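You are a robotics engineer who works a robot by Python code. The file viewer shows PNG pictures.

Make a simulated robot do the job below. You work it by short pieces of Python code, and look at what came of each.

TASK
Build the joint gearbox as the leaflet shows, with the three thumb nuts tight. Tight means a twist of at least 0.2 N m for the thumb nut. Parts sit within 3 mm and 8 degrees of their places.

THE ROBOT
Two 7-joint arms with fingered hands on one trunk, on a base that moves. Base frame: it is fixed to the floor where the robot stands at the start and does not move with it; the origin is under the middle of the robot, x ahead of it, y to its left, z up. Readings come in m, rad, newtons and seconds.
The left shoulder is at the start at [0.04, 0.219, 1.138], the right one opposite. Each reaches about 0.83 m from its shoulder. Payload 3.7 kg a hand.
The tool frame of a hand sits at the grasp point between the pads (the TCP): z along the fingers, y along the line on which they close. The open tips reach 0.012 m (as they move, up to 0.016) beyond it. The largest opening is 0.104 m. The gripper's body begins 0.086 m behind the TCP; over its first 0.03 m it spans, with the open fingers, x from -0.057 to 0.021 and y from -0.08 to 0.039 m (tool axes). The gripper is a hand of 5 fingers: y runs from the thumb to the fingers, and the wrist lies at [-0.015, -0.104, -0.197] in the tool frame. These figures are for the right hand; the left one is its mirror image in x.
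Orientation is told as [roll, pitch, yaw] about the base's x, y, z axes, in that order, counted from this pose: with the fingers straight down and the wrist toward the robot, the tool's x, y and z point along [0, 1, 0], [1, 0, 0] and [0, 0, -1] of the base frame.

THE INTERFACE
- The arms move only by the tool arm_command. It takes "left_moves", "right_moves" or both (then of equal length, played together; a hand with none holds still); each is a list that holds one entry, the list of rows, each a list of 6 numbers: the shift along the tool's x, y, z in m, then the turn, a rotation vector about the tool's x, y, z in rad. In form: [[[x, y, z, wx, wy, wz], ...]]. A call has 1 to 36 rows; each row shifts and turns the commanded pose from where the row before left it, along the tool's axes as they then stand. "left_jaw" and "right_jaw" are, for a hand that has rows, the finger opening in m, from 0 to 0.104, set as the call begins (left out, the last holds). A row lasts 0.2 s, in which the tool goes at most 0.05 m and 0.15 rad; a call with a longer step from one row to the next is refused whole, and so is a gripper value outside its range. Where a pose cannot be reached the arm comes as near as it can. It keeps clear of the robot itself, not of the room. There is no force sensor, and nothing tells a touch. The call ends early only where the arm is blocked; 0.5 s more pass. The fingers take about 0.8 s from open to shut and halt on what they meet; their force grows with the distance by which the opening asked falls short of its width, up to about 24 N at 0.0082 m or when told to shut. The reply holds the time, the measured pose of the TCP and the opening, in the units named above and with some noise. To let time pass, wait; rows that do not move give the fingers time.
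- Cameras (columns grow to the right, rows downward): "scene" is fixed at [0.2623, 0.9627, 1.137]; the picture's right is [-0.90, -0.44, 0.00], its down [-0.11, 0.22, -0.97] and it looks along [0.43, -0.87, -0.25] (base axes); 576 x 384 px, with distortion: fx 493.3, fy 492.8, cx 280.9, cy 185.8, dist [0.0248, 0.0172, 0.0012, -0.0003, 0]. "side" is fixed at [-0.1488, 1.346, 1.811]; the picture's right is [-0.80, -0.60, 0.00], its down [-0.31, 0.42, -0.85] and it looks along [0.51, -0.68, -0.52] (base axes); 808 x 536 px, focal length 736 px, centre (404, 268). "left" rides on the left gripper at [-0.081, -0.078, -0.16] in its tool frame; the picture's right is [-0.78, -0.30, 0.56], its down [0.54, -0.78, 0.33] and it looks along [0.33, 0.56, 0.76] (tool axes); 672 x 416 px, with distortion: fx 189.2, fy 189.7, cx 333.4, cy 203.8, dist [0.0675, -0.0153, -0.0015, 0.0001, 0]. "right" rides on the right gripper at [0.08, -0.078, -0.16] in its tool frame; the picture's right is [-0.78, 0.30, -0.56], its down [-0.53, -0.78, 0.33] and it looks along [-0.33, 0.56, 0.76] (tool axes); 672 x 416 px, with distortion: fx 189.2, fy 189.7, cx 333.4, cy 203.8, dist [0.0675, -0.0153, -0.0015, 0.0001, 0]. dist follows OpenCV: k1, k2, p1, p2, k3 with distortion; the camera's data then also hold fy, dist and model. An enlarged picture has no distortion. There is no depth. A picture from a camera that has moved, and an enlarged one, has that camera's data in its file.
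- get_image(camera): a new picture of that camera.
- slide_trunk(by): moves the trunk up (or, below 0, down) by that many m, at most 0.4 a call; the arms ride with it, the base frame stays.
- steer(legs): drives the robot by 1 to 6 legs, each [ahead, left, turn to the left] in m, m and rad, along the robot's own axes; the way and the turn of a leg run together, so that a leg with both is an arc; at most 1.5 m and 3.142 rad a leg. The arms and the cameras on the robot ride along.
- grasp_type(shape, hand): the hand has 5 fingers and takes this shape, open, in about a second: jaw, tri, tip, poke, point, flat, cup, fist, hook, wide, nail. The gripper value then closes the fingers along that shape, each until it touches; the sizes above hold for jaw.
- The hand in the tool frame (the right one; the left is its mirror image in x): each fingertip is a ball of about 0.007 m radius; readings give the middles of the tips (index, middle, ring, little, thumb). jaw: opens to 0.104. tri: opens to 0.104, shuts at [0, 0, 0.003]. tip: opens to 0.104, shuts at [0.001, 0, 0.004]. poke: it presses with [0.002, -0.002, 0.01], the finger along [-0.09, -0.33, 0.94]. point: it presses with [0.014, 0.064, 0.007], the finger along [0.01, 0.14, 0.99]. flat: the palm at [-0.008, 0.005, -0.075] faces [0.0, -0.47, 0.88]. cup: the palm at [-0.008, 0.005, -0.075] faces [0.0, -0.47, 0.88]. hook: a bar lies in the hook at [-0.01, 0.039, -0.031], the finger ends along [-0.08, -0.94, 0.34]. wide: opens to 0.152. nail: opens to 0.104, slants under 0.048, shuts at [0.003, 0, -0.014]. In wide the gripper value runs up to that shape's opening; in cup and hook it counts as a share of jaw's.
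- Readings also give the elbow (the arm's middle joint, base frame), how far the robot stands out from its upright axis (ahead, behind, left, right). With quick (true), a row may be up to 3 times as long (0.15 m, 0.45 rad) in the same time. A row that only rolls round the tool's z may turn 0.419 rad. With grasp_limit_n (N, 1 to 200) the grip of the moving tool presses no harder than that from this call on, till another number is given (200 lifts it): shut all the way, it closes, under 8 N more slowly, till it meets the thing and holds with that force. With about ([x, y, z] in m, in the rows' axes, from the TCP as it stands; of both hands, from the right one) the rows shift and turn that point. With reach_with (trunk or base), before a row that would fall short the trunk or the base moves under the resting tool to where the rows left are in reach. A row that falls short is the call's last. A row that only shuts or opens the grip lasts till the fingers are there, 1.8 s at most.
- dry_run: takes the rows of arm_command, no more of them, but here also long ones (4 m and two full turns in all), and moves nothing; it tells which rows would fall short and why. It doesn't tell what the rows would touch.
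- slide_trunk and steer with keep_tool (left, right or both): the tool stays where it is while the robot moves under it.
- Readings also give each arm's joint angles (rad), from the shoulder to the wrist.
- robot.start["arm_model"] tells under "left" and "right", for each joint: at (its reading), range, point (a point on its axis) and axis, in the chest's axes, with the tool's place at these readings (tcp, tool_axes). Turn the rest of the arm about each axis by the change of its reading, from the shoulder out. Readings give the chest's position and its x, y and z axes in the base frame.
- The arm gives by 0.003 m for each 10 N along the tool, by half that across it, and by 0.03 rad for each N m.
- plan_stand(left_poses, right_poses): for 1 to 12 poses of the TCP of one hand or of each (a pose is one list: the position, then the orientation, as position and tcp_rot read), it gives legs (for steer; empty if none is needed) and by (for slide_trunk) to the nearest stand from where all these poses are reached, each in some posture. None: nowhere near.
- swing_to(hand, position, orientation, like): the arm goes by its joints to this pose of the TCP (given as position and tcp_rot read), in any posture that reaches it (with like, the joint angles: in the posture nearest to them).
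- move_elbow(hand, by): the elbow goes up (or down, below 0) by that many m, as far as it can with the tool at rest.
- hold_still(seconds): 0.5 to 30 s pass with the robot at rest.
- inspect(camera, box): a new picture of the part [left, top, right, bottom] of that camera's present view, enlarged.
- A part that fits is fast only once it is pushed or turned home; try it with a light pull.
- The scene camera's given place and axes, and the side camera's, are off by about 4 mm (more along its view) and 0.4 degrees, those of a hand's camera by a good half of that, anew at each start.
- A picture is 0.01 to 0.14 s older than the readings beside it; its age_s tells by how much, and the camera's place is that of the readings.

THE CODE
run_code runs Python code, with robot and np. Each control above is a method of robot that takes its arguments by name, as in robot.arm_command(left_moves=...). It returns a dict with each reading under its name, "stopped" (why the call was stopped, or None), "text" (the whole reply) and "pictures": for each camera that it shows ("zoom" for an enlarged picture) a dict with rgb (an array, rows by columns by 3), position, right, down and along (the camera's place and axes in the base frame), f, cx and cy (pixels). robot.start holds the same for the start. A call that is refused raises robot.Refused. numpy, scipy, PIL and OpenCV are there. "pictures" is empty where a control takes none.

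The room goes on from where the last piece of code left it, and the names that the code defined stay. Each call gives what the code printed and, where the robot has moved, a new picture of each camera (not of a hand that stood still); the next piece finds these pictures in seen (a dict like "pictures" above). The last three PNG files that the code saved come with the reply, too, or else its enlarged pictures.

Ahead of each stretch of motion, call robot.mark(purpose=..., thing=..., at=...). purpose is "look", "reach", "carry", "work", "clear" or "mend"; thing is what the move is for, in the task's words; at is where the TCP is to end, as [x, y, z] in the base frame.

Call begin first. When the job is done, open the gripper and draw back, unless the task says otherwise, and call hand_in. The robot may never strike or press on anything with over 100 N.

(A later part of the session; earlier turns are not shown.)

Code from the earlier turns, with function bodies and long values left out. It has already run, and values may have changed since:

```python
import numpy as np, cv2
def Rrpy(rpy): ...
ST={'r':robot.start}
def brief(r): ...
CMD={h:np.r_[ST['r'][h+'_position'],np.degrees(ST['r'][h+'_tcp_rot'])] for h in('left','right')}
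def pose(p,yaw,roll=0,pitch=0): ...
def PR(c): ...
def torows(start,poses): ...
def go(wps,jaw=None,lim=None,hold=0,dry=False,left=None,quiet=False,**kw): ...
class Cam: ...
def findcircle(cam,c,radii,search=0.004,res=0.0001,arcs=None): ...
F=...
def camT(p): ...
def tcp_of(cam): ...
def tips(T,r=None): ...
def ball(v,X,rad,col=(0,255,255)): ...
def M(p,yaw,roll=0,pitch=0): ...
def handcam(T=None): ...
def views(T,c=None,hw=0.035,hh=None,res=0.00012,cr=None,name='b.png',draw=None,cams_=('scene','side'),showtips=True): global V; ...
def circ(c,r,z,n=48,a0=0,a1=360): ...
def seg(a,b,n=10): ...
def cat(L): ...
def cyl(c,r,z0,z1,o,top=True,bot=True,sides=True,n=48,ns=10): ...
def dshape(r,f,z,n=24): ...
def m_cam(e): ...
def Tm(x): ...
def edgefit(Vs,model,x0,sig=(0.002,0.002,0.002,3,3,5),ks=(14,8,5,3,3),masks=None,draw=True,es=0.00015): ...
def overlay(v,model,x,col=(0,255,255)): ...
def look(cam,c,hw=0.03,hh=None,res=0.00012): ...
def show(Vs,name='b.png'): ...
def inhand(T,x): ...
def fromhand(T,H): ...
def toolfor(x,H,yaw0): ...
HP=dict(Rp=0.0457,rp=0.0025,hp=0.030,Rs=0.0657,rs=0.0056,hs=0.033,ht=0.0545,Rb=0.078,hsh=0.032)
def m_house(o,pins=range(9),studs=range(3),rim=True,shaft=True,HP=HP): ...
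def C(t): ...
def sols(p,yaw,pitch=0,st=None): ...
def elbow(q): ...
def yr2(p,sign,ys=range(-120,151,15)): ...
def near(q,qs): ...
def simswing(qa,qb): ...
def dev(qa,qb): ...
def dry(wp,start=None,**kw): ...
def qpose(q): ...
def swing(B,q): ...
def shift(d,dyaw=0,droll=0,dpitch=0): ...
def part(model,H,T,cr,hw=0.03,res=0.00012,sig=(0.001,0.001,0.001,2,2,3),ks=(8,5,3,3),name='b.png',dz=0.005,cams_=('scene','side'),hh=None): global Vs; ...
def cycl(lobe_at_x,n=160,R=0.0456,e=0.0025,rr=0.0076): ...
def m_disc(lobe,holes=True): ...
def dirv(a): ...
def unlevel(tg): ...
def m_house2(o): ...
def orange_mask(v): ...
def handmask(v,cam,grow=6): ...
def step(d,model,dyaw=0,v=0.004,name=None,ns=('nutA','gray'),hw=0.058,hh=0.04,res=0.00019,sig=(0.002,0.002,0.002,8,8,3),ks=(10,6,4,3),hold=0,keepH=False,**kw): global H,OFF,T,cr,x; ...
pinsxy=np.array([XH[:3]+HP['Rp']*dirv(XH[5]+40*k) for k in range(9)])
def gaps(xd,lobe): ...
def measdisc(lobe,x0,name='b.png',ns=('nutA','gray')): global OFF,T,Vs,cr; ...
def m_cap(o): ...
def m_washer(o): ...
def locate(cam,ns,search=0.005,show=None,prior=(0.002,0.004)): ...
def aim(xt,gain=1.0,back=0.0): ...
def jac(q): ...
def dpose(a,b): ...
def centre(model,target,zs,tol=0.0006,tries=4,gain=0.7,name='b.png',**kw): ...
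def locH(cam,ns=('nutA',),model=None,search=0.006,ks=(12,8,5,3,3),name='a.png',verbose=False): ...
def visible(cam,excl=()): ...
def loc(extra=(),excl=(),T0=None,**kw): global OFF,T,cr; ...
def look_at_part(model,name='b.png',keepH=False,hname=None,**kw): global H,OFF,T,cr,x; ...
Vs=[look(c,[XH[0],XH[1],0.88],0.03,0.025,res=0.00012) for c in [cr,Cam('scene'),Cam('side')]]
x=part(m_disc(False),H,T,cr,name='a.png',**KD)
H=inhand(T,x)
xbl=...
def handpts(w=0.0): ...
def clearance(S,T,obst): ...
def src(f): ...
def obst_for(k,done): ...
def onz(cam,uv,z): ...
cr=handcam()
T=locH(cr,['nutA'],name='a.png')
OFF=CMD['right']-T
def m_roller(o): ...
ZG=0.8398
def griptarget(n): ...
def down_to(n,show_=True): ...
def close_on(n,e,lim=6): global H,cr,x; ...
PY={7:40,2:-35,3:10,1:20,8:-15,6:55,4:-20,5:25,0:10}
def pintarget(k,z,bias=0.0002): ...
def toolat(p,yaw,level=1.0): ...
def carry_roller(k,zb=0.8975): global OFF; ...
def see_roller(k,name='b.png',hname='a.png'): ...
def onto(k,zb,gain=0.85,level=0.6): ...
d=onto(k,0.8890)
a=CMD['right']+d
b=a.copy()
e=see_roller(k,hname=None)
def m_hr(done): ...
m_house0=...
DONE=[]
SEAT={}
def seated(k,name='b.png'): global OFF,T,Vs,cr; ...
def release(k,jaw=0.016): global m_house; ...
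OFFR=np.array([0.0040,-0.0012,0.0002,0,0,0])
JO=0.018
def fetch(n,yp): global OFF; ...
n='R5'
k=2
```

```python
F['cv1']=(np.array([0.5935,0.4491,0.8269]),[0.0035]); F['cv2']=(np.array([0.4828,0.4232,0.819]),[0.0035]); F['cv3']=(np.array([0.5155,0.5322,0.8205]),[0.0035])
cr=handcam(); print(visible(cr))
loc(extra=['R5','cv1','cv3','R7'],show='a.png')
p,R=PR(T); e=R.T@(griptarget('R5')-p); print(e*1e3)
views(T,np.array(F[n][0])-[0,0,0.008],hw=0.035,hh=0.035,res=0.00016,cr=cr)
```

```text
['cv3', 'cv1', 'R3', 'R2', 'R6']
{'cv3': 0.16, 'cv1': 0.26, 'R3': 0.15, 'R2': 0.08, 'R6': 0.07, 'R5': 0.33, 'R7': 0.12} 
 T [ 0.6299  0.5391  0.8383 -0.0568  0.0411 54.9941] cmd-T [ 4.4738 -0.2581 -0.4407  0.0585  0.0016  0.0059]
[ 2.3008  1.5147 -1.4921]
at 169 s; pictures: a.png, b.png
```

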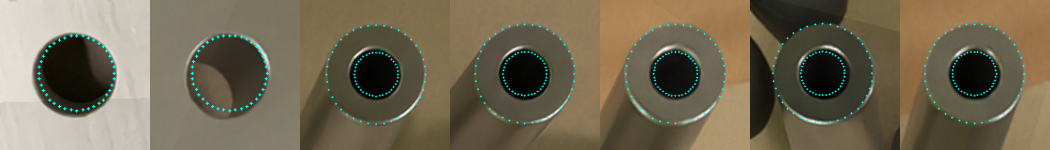

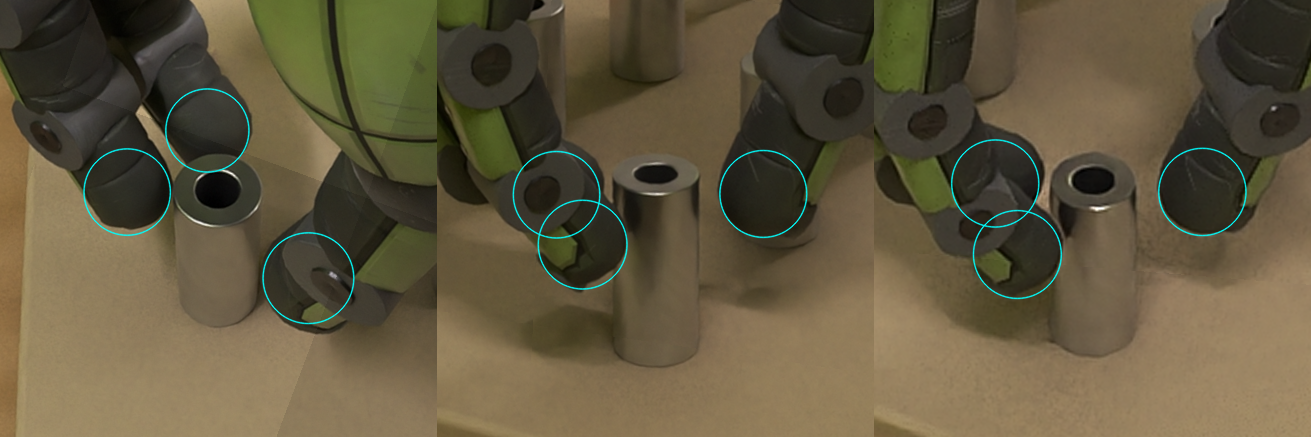

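```python
F['cv1']=(F['cv1'][0],[0.0038]); F['cv3']=(F['cv3'][0],[0.0038]); F['cv2']=(F['cv2'][0],[0.0038])
go([shift(R@e*0.75)],quiet=True)
close_on(n,np.zeros(3)); w=ST['r']['right_gripper_width']; assert 0.002<w<0.009,w
tilt=np.degrees(np.arccos(-H[1][2,2])); print(' tilt in hand',round(tilt,1)); show(Vs,'c.png'); assert tilt<5
k=2; carry_roller(k); e=see_roller(k)
```

```text
width 0.0078 [[0.0095, 0.0071, 0.0038], [-0.0085, 0.0129, 0.0036], [-0.0001, -0.0135, 0.0028]]
{'cv3': 0.1, 'cv1': 0.29, 'R3': 0.09, 'R2': 0.13, 'R6': 0.03} 
 T [ 0.6285  0.5423  0.8392  0.0387  0.0294 55.0653] cmd-T [ 5.0694 -1.4981 -0.2595 -0.037   0.0133 -0.0653]
part [ 0.6302  0.5408  0.81    0.2452 -0.0526 -0.    ] moved in hand [ 0.4445 -1.078   0.0252  0.2452 -0.0526 -0.    ]
 H [-2.2256 -0.2108 29.22  ] [-0.001  -0.0045 -1.    ]
 tilt in hand 0.3
T [  0.8686   0.0597   0.9274   0.1616  -0.7012 -35.3375] cmd-T [ 5.3 -0.7 -1.7 -0.2  1.   0.3] res 0.08
part [  0.8676   0.0571   0.8981   1.2063   0.5015 -90.4045] moved in hand [ 0.1414 -0.7343 -0.0798  0.2918  0.8717  0.    ]
 to go mm [-1.1033  2.0131] bottom z 0.8981 H [-2.7431  0.3282 29.3049]
at 175 s; pictures: scene, right, side, c.png, a.png, b.png
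```

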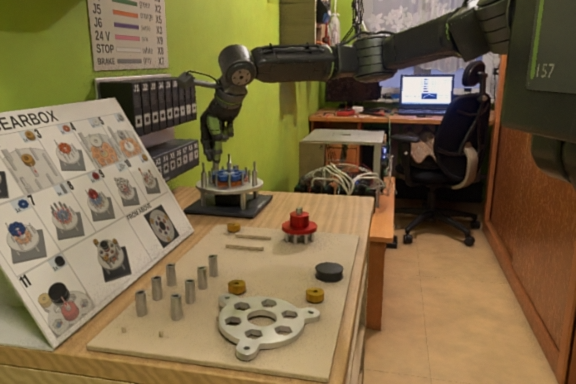

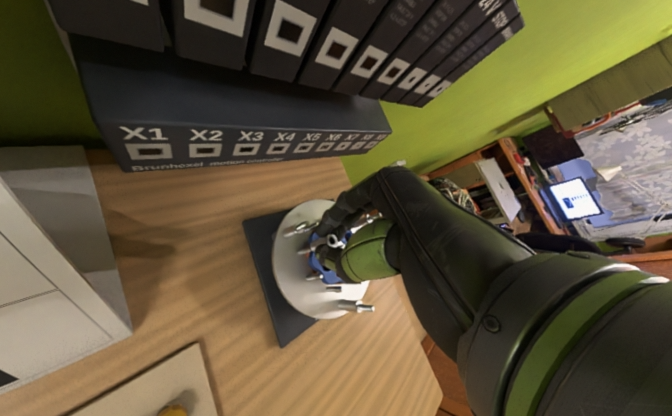

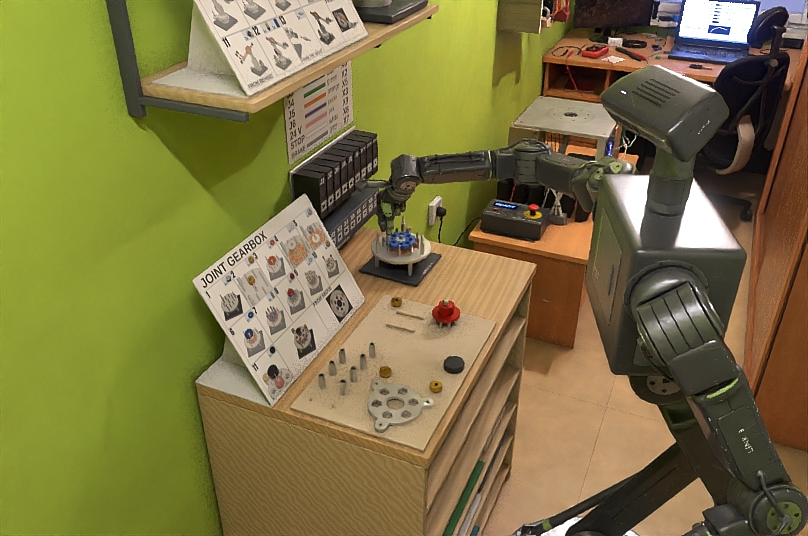

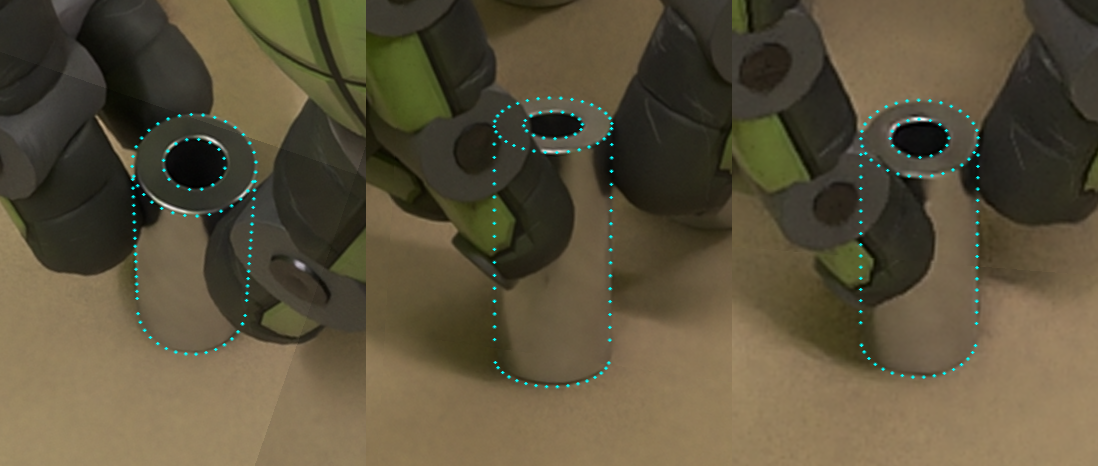

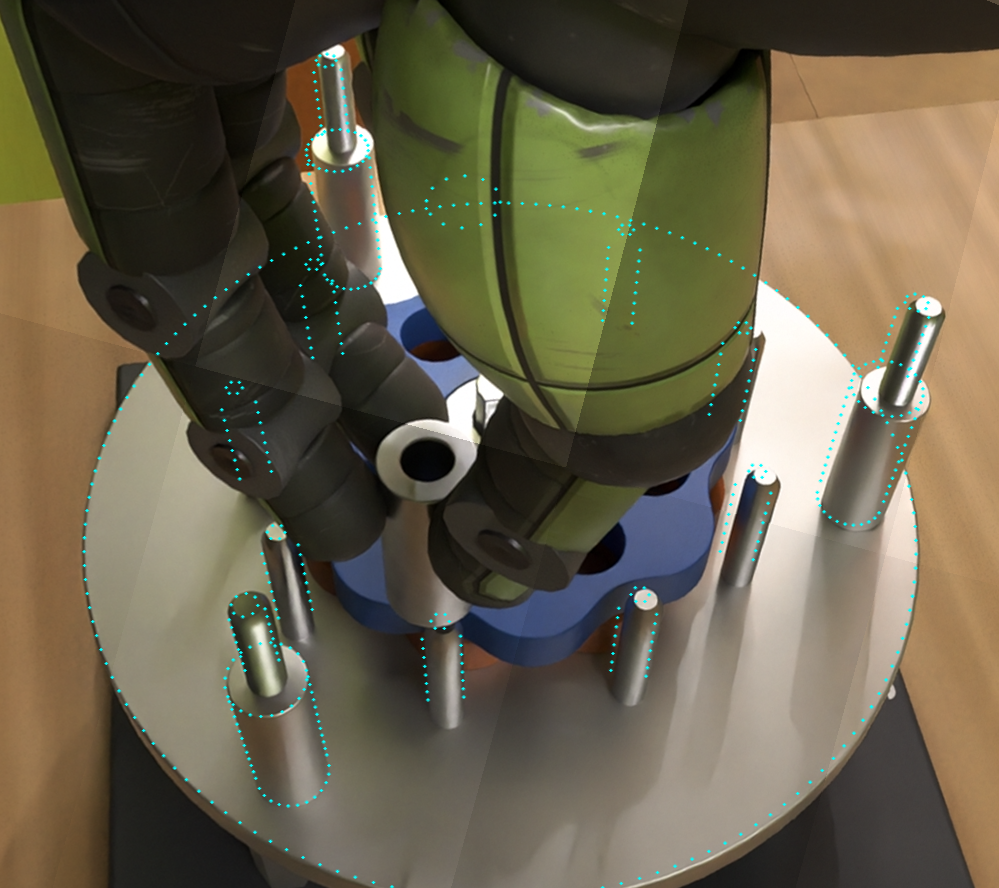

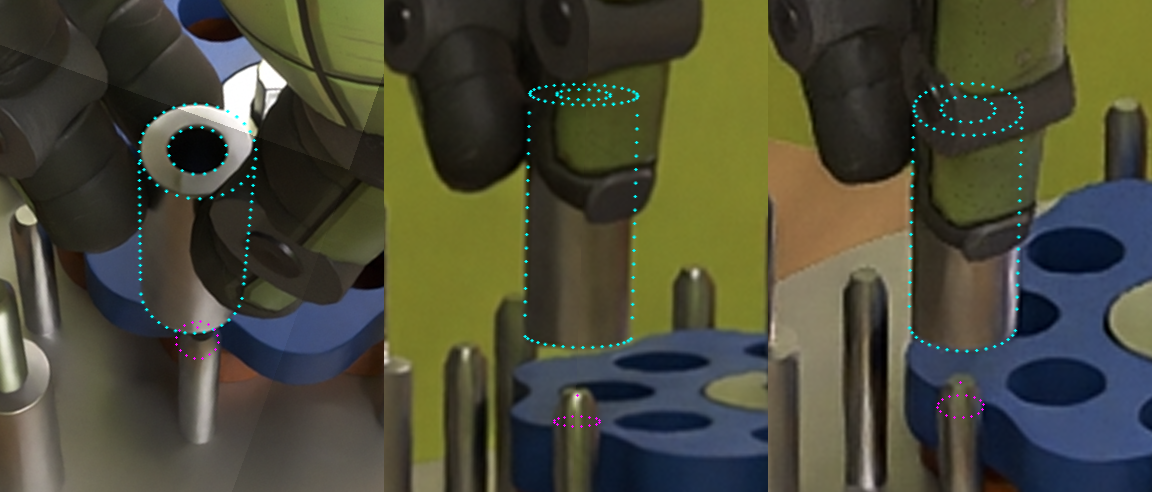

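```python
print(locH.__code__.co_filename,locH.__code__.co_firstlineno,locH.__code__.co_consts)
for i in range(2):
    T=locH(cr,[],ks=(10,6,4,3),name='a.png')
print(visible(cr), cr.D, cr.D00)
```

```text
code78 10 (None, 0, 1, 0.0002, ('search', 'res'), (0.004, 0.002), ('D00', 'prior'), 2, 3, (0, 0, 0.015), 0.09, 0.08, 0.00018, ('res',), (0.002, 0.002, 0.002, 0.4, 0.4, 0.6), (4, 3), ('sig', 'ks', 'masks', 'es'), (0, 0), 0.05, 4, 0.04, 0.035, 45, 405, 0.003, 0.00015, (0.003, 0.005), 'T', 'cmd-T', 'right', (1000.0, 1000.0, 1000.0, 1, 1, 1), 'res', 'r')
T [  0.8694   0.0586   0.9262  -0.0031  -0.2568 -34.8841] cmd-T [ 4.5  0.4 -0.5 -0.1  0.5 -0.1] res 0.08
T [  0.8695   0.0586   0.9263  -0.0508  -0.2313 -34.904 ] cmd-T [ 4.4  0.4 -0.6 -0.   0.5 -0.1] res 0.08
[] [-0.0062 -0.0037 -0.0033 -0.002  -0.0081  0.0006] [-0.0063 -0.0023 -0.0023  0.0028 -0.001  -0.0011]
at 175 s; pictures: a.png
```

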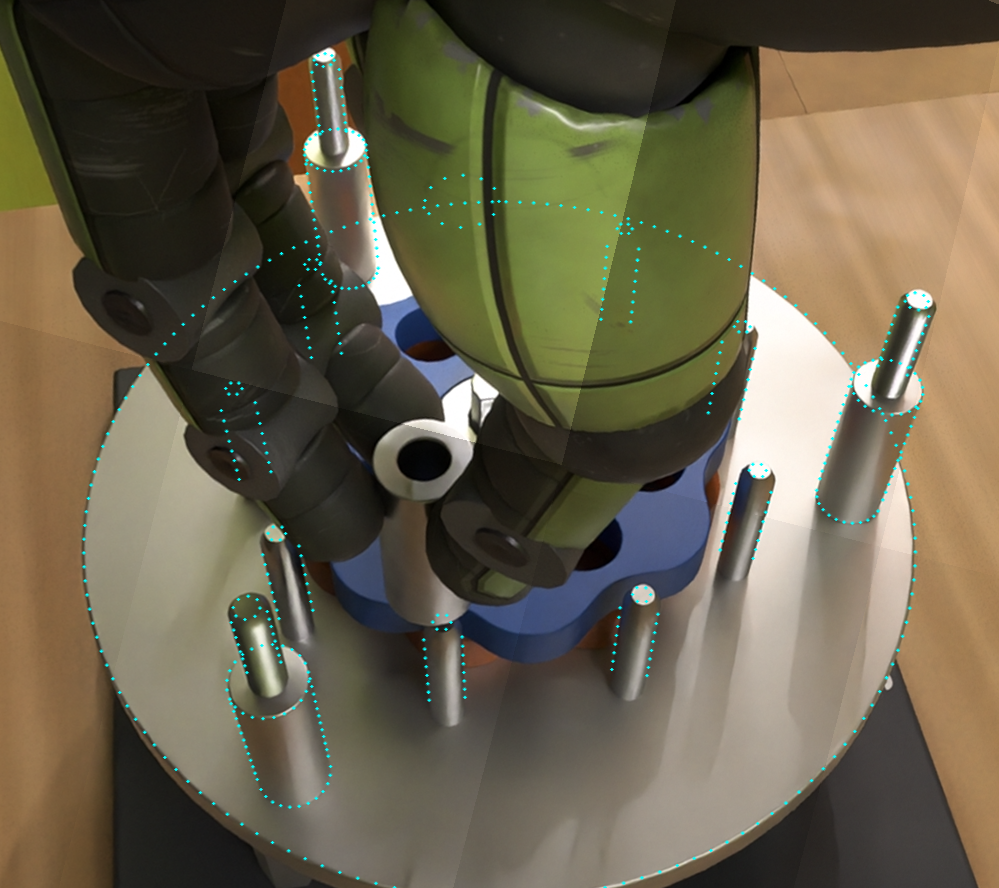

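```python
import io,contextlib
def locH2(cam,ns=(),name=None):
    with contextlib.redirect_stdout(io.StringIO()):
        locH(cam,ns,name=None); locH(cam,[],ks=(10,6,4,3),name=None)
    return locH(cam,ns,search=0.003,ks=(6,4,3),name=name)
def look_at_part(model,name='b.png',keepH=False,hname=None,**kw):
    global cr,T,x,H,OFF
    cr=handcam(); ns=[n for n in visible(cr) if n in('nutA','hubtop')]; T=locH2(cr,ns,name=hname); OFF=CMD['right']-T
    x=part(model,H,T,cr,name=name,**kw)
    if not keepH: H=inhand(T,x)
e=see_roller(k,hname=None)
def clr(k,yaws,zs=(0.899,0.902,0.905)):
    S=handpts(-0.001); o=obst_for(k,DONE)
    for z in zs:
        out=[]
        for y in yaws:
            R=Rrpy(np.radians([0,0,y])); p=pintarget(k,0)-R@H[0]; p[2]=z; out.append(round(1e3*clearance(S,pose(p,y),o),1))
        print(z,dict(zip(yaws,map(float,out))))
clr(2,[-50,-45,-40,-35,-30])
```

```text
T [  0.8694   0.0586   0.926    0.0278  -0.2805 -34.8563] cmd-T [ 4.5  0.4 -0.3 -0.1  0.5 -0.1] res 0.09
part [  0.8681   0.0563   0.8974   0.8131   0.5675 -89.9286] moved in hand [-0.0845  0.2846  0.652   0.0284 -0.0651 -0.    ]
 to go mm [-1.6154  2.7989] bottom z 0.8974 H [-2.5575  0.0994 28.6518]
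0.899 {-50: 4.1, -45: 3.5, -40: 1.9, -35: 0.3, -30: -1.1}
0.902 {-50: 5.8, -45: 4.4, -40: 3.0, -35: 1.6, -30: 0.4}
0.905 {-50: 7.4, -45: 6.0, -40: 4.7, -35: 3.1, -30: 1.6}
at 175 s; pictures: b.png
```

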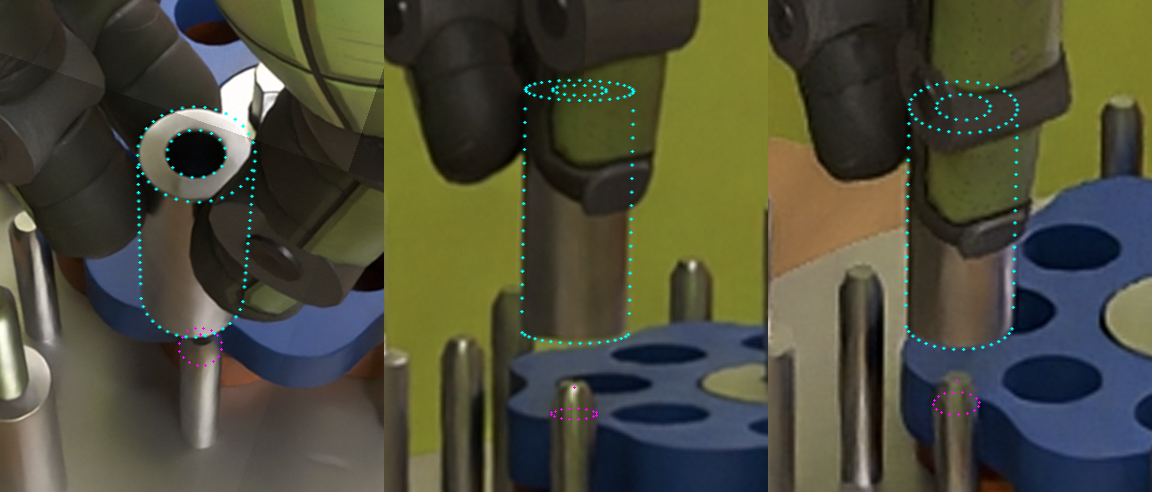

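```python
def insert(k,zrel=0.9,gain=0.8):
    global e
    e=pintarget(k,0)[:2]-x[:2]; a=shift([e[0]*gain,e[1]*gain,0.8895-x[2]]); b=a.copy(); b[2]+=0.0045
    go([b,a],v=0.006,blend=0.003,hold=1,quiet=True); h0=H[0].copy(); e=see_roller(k,hname=None)
    ok=np.linalg.norm(e)<0.0015 and x[2]<0.8902 and abs(H[0][2]-h0[2])<0.001
    if not ok: print('NOT ON'); return False
    show(Vs,'c.png')
    go([shift([e[0]*0.5,e[1]*0.5,zrel-T[2]])],v=0.008,quiet=True)
    release(k,JO); xs=seated(k); return abs(xs[2]-0.8601)<0.001
print(insert(2,0.905))
```

```text
T [  0.8669   0.0608   0.918   -0.2275  -0.2024 -34.9442] cmd-T [ 5.7  0.5 -0.2  0.2  0.5 -0.1] res 0.1
part [  0.8659   0.0588   0.8894   1.1896   1.0677 -90.0194] moved in hand [ 0.3121  0.3614  0.0061  0.5867  0.6648 -0.    ]
 to go mm [0.6634 0.3262] bottom z 0.8894 H [-2.0825  0.1483 28.644 ]
T [  0.8663   0.0632   0.9061  -0.1314  -0.1439 -34.7943] cmd-T [ 6.6 -1.8 -1.2  0.1  0.4 -0.2] res 0.1
 roller 2 top z 0.8924 off [0.0398 0.1054]
True
at 178 s; pictures: scene, right, side, c.png, b.png
```

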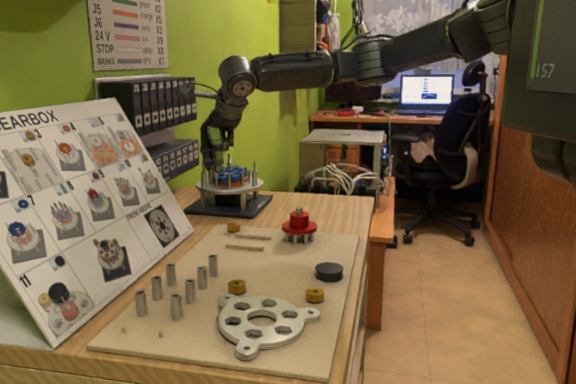

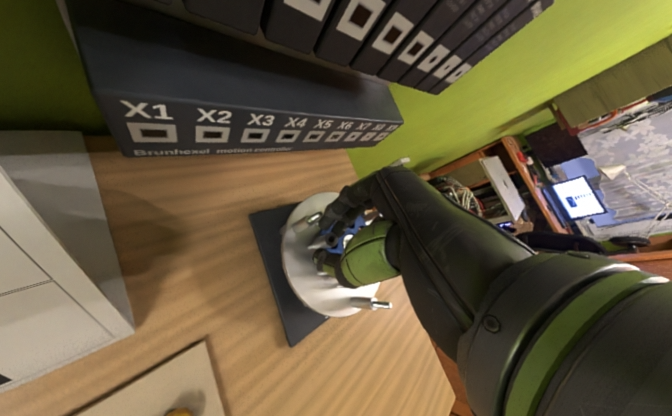

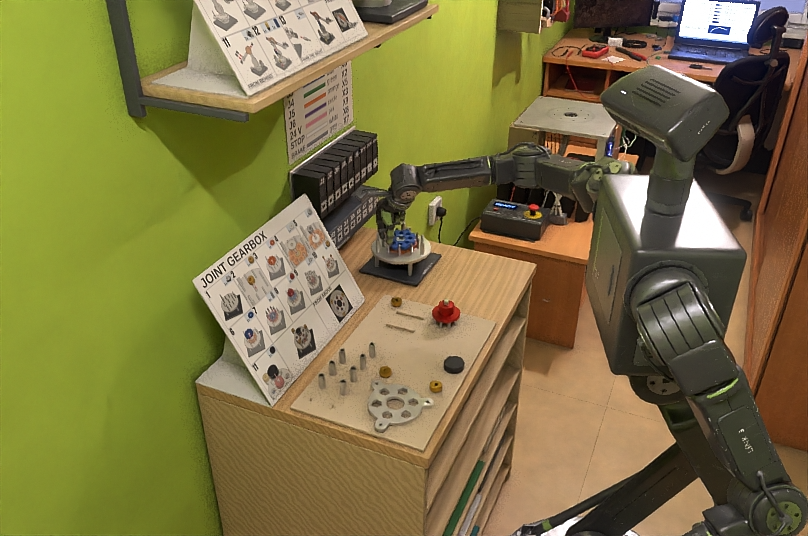

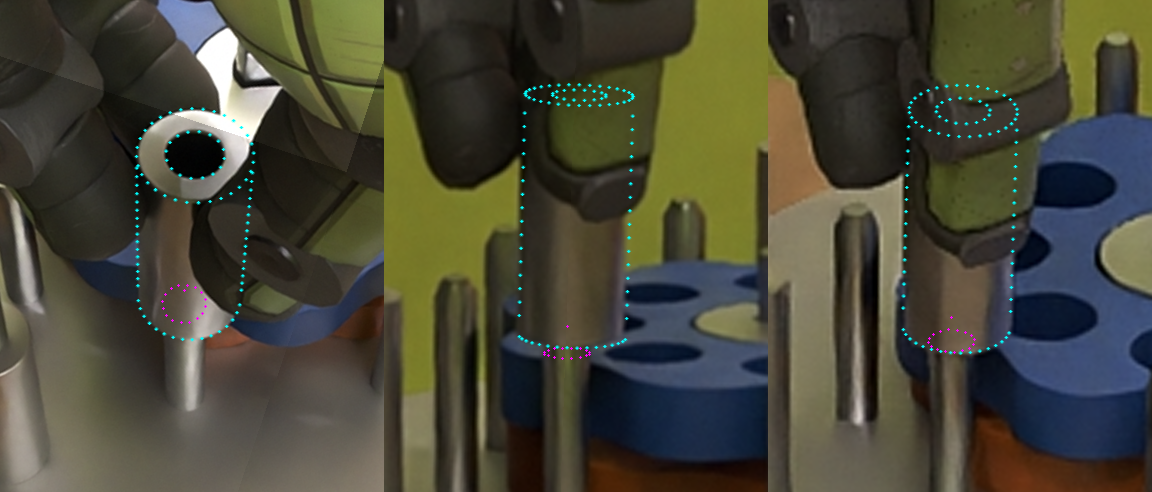

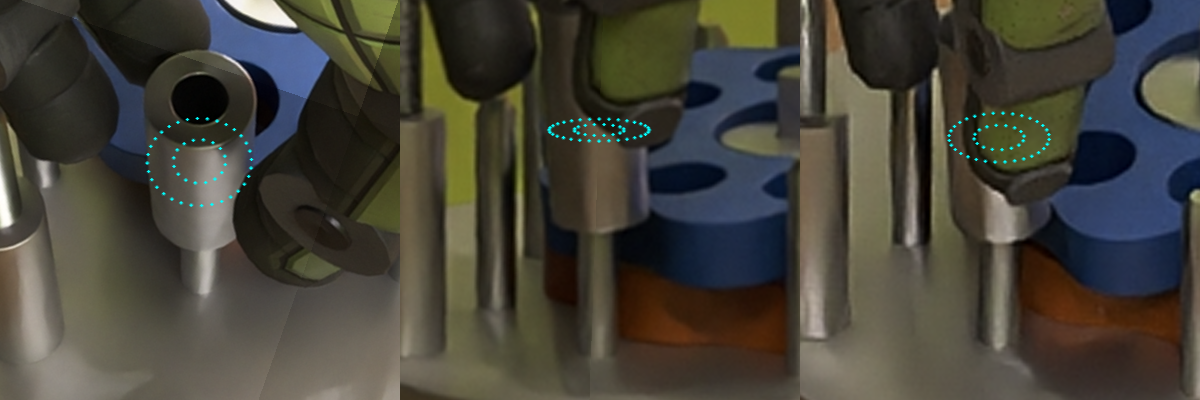

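```python
x0=np.r_[pinsxy[k][:2],0.8775,0,0,0]; Vs=[look(c,x0[:3]+[0,0,0.012],0.03,0.035,res=0.00013) for c in [cr,Cam('scene'),Cam('side')]]
xs=edgefit(Vs,m_roller,x0,sig=(0.0006,0.0006,0.001,2,2,0.01),ks=(8,5,3,3),draw=False); print(xs,(xs[:2]-x0[:2])*1e3); show(Vs,'a.png')
print(ST['r']['right_fingertips'], inhand(T,xs)[0])
v=look(cr,xbl[:3]+[0,0.02,0.01],0.055,0.05,res=0.00012); overlay(v,m_disc(LB) if 'LB' in globals() else m_disc(True),xbl); show([v],'b.png')
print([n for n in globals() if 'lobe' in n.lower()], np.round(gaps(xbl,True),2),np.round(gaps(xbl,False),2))
```

```text
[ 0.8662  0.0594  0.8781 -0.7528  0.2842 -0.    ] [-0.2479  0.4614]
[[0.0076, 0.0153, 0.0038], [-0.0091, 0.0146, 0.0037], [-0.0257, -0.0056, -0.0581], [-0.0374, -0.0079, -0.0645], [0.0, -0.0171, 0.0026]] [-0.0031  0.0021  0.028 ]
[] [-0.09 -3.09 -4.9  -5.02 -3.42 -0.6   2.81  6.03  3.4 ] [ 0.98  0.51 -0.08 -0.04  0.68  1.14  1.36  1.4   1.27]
at 178 s; pictures: a.png, b.png
```

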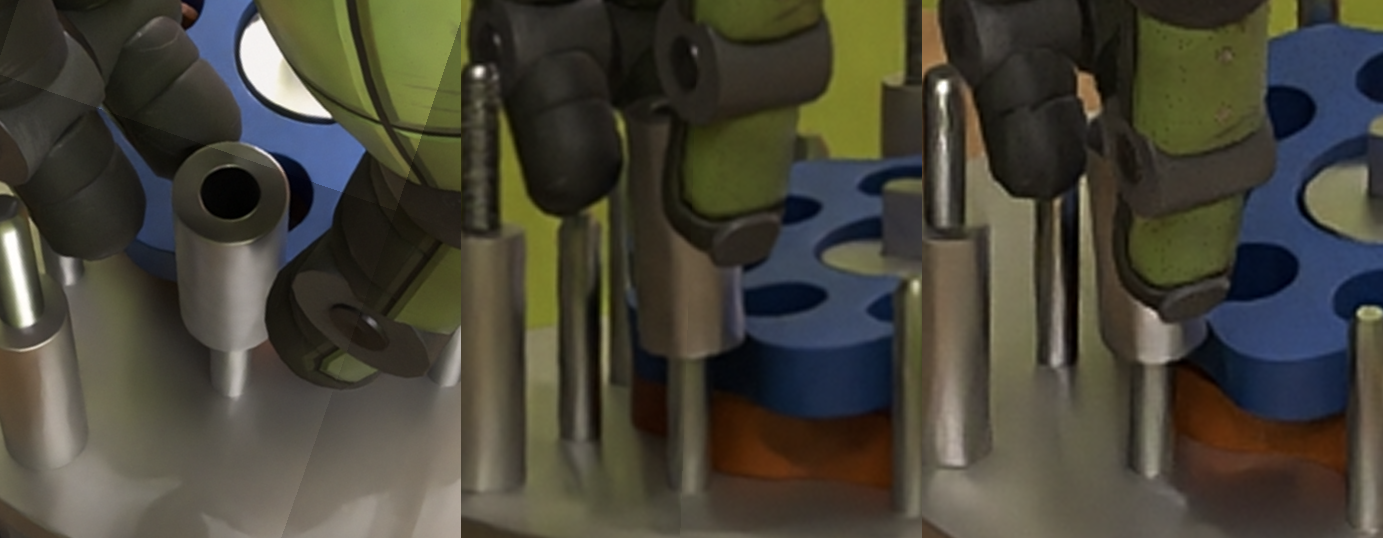

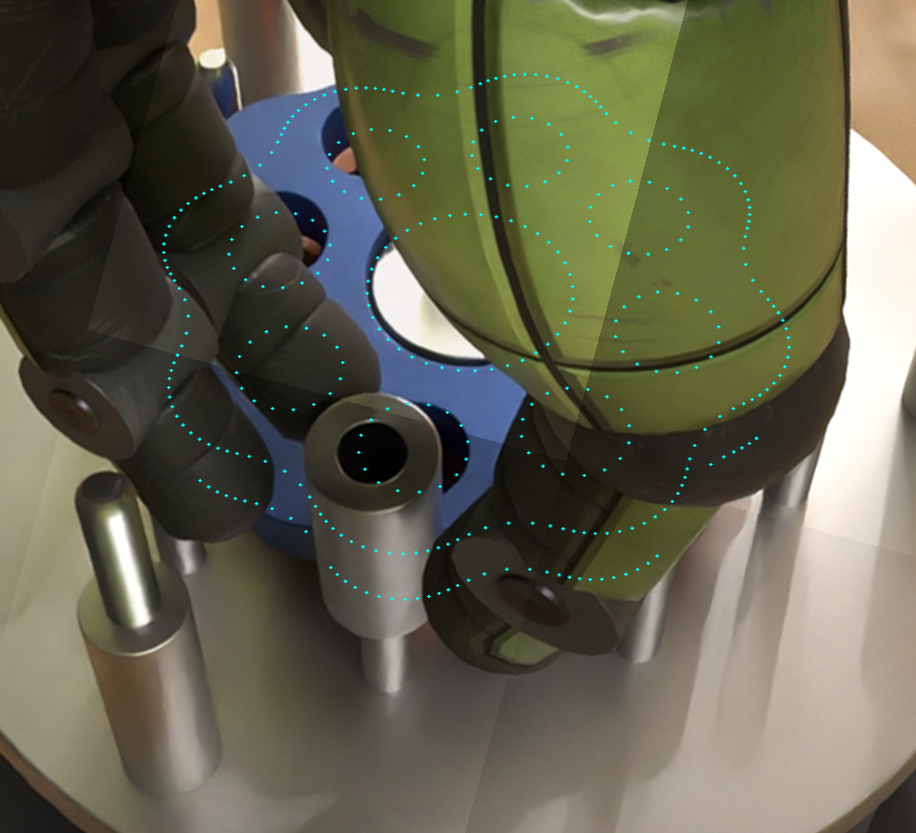

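```python
Vs=[look(c,xbl[:3]+[0,0,0.003],0.058,0.04,res=0.00013) for c in [cr,Cam('scene'),Cam('side')]]
for v in Vs[1:]: overlay(v,m_disc(False),xbl)
show(Vs[1:2],'a.png'); show(Vs[2:],'b.png'); overlay(Vs[0],m_disc(False),xbl); show(Vs[:1],'c.png')
```

```text
at 178 s; pictures: a.png, b.png, c.png
```

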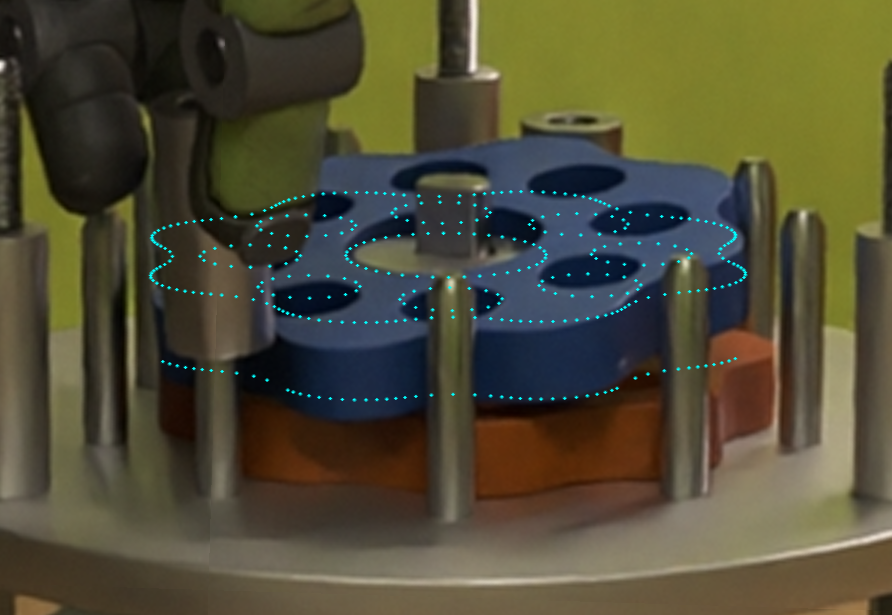

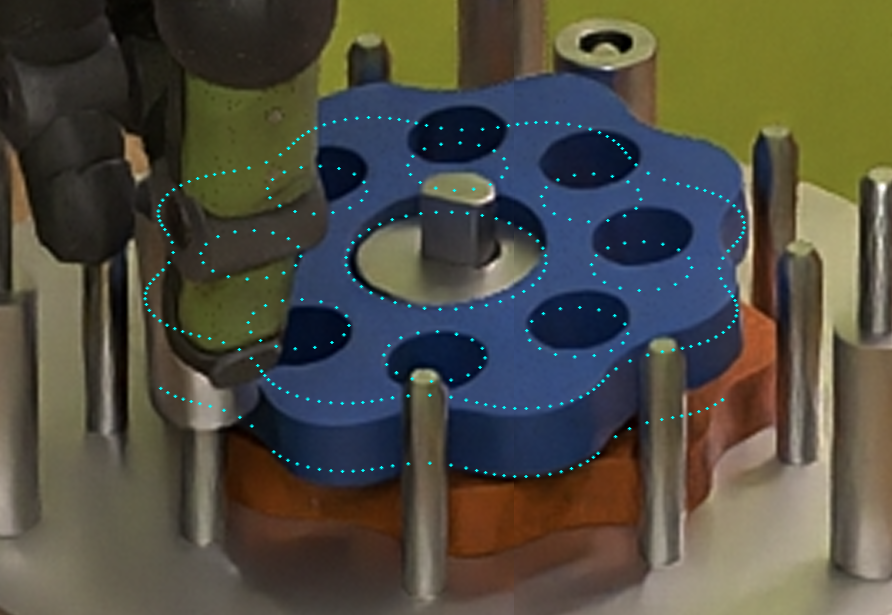

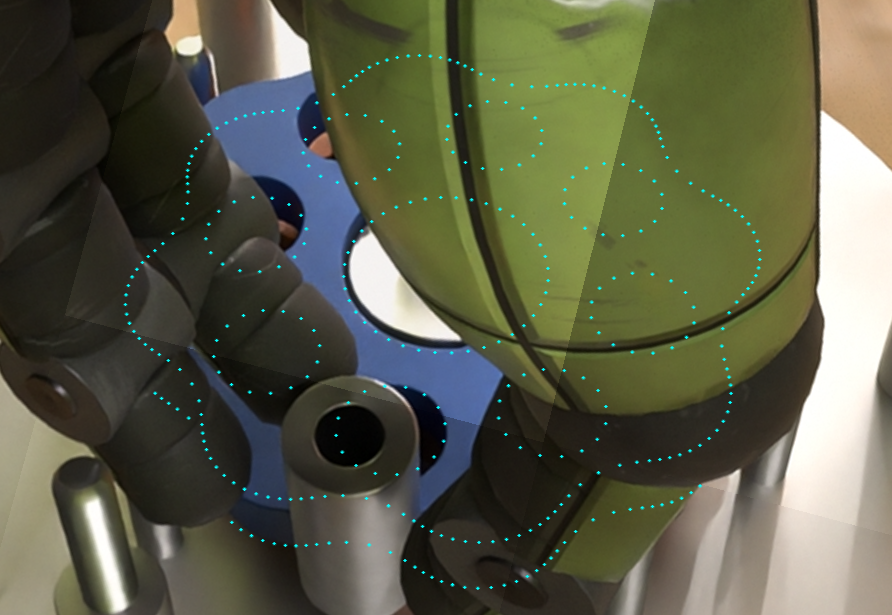

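```python
DONE.remove(2); m_house=m_hr(list(DONE))
robot.mark(purpose='mend',thing='roller',at=[float(v) for v in T[:3]+[0.0003,-0.0016,0.0045]])
go([shift([0.0002,-0.0015,0])],quiet=True)
r=go([],hold=1,jaw=0.0,lim=6,quiet=True); print(r['right_gripper_width'])
go([shift([0,0,0.0045])],v=0.003,hold=1,quiet=True)
H=inhand(T+np.r_[0.0003,-0.0016,0,0,0,0],np.r_[xs[:3],0,0,0])
e=see_roller(k,hname=None)
def see_blue(name='a.png',x0=None,sig=(0.001,0.001,0.001,3,3,2),ks=(10,6,4,3)):
    V2=[look(c,xbl[:3]+[0,0,0.003],0.056,0.036,res=0.00018) for c in [cr,Cam('scene'),Cam('side')]]
    xb=edgefit(V2,m_disc(False),xbl if x0 is None else x0,sig=sig,ks=ks,masks=[bluemask(v) for v in V2]); show(V2,name); print('blue',xb,np.round(gaps(xb,False),2)); return xb
def bluemask(v):
    f=cv2.GaussianBlur(v['raw'],(0,0),1.5).astype(float); m=((f[...,2]>f[...,0]*1.35)&(f[...,2]>f[...,1]*1.15)).astype(np.uint8); m=cv2.dilate(m,np.ones((13,13),np.uint8)); H_,W_=m.shape
    return lambda q,X:m[np.clip(q[:,1].astype(int),0,H_-1),np.clip(q[:,0].astype(int),0,W_-1)]>0
xb=see_blue()
```

```text
0.0068
T [  0.8671   0.0616   0.9097  -0.1705  -0.1189 -34.833 ] cmd-T [ 6.1 -1.7 -0.3  0.1  0.4 -0.2] res 0.09
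part [ 0.8673  0.0588  0.8815 -0.1653 -0.6898 -0.0389] moved in hand [ 0.6278 -0.506  -0.221  -0.1475 -0.7326  0.    ]
 to go mm [-0.7881  0.3118] bottom z 0.8815 H [-2.0181  1.6984 28.2204]
blue [  0.8592   0.0153   0.874    0.0794   0.0402 -10.6858] [ 0.56  1.12  1.59  0.93  0.11 -0.3  -0.4  -0.25  0.08]
at 181 s; pictures: scene, right, side, b.png, a.png
```

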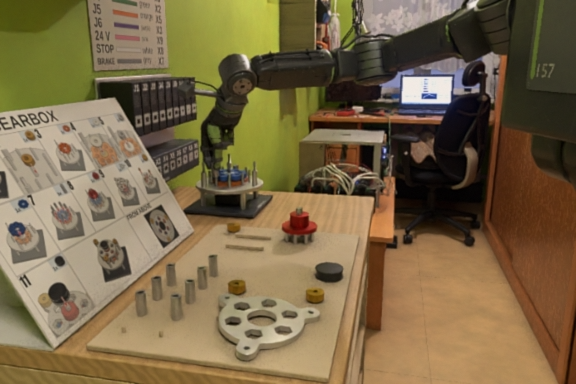

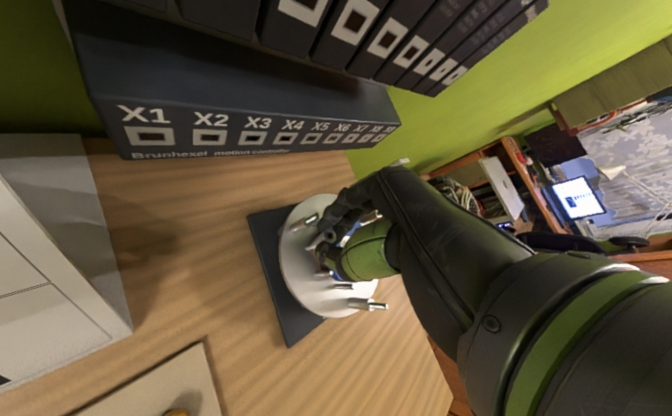

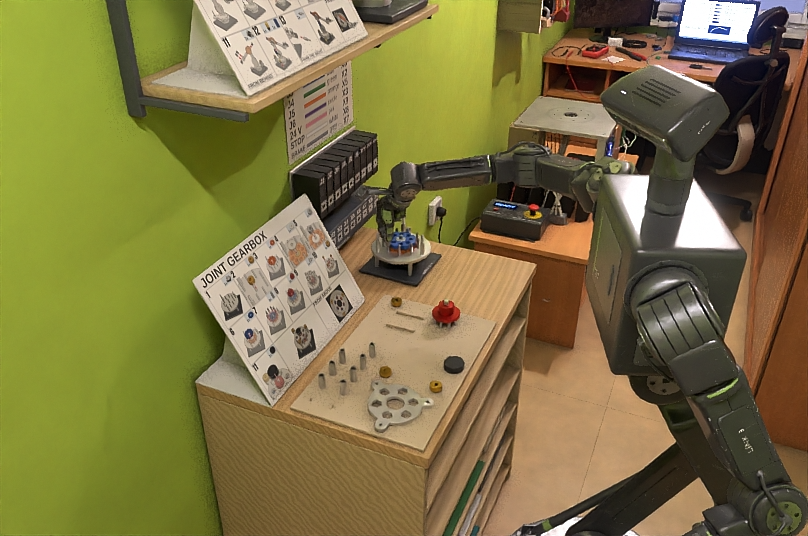

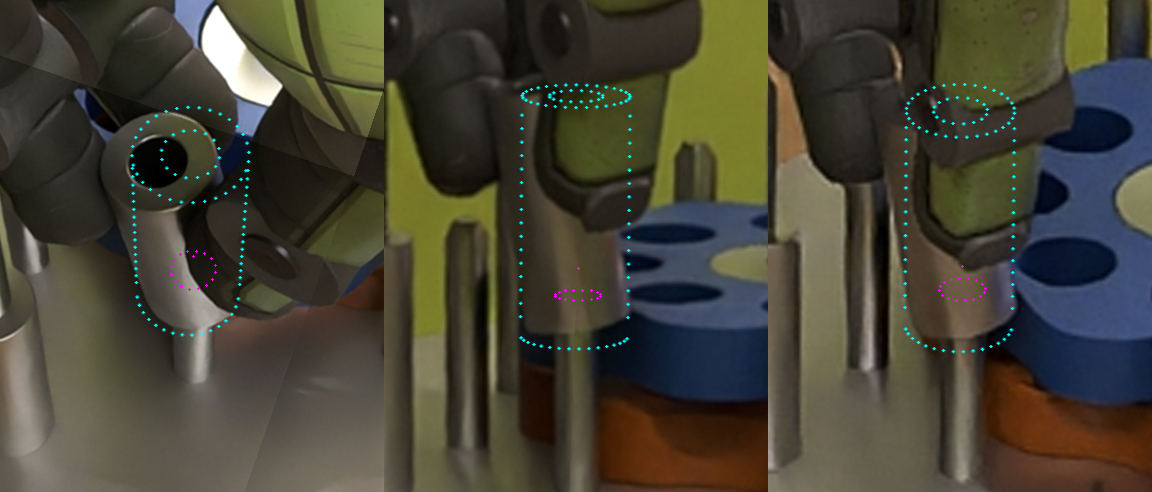

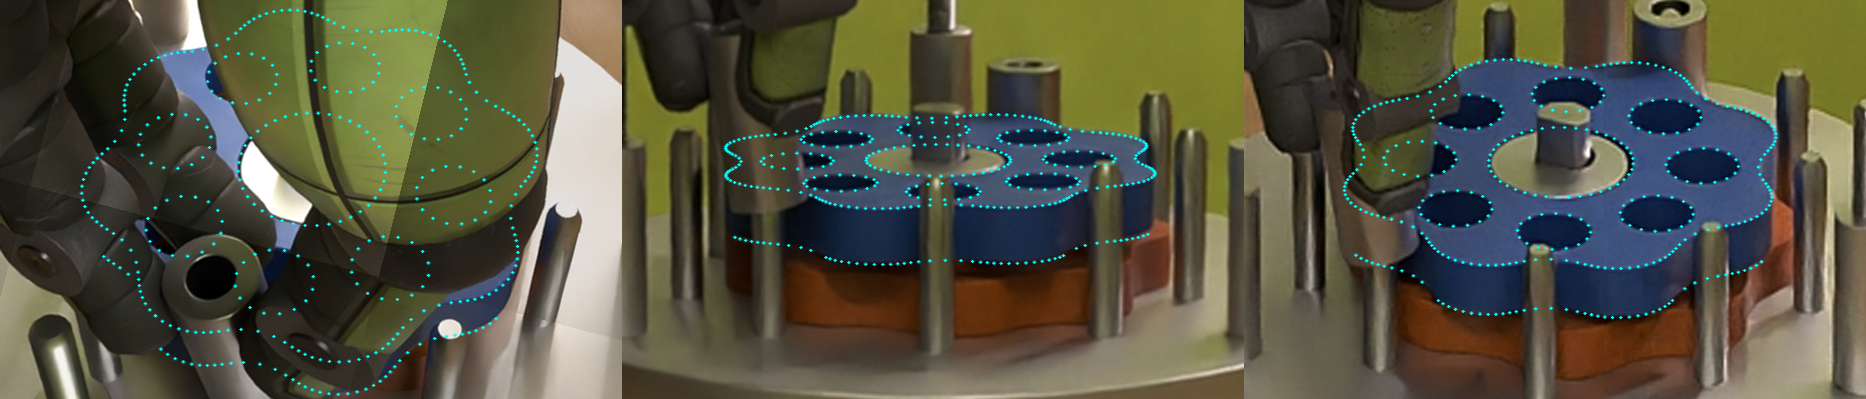

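```python
def seated(k,name='b.png'):
    global cr,T,OFF,Vs
    cr=handcam(); T=locH2(cr,[n for n in visible(cr) if n in('nutA','hubtop')],name=None); OFF=CMD['right']-T
    x0=np.r_[pinsxy[k][:2],0.8601,0,0,0]; Vs=[look(c,x0[:3]+[0,0,0.022],0.028,0.032,res=0.00014) for c in [cr,Cam('scene'),Cam('side')]]
    # the dark bore must show where a seated roller has it
    o,im=findcircle(cr,np.r_[pinsxy[k][:2],0.8921],[0.0033,0.0068],search=0.004,res=0.00012)
    for v in Vs: overlay(v,m_roller,x0)
    show(Vs,name); d=(o[:2]-pinsxy[k][:2])*1e3; print(' roller',k,'top seen off by mm',d); return np.linalg.norm(d)<0.9
release(k,JO); print(seated(k)); xb=see_blue(x0=xb)
```

```text
T [  0.8671   0.0618   0.9095  -0.1387  -0.1199 -34.8515] cmd-T [ 6.  -1.9 -0.2  0.1  0.4 -0.1] res 0.09
 roller 2 top seen off by mm [-0.12   -0.1345]
True
blue [  0.8592   0.0153   0.874    0.1177  -0.0036 -10.7974] [ 0.55  1.1   1.56  0.94  0.14 -0.27 -0.38 -0.24  0.09]
at 183 s; pictures: scene, right, side, b.png, a.png
```

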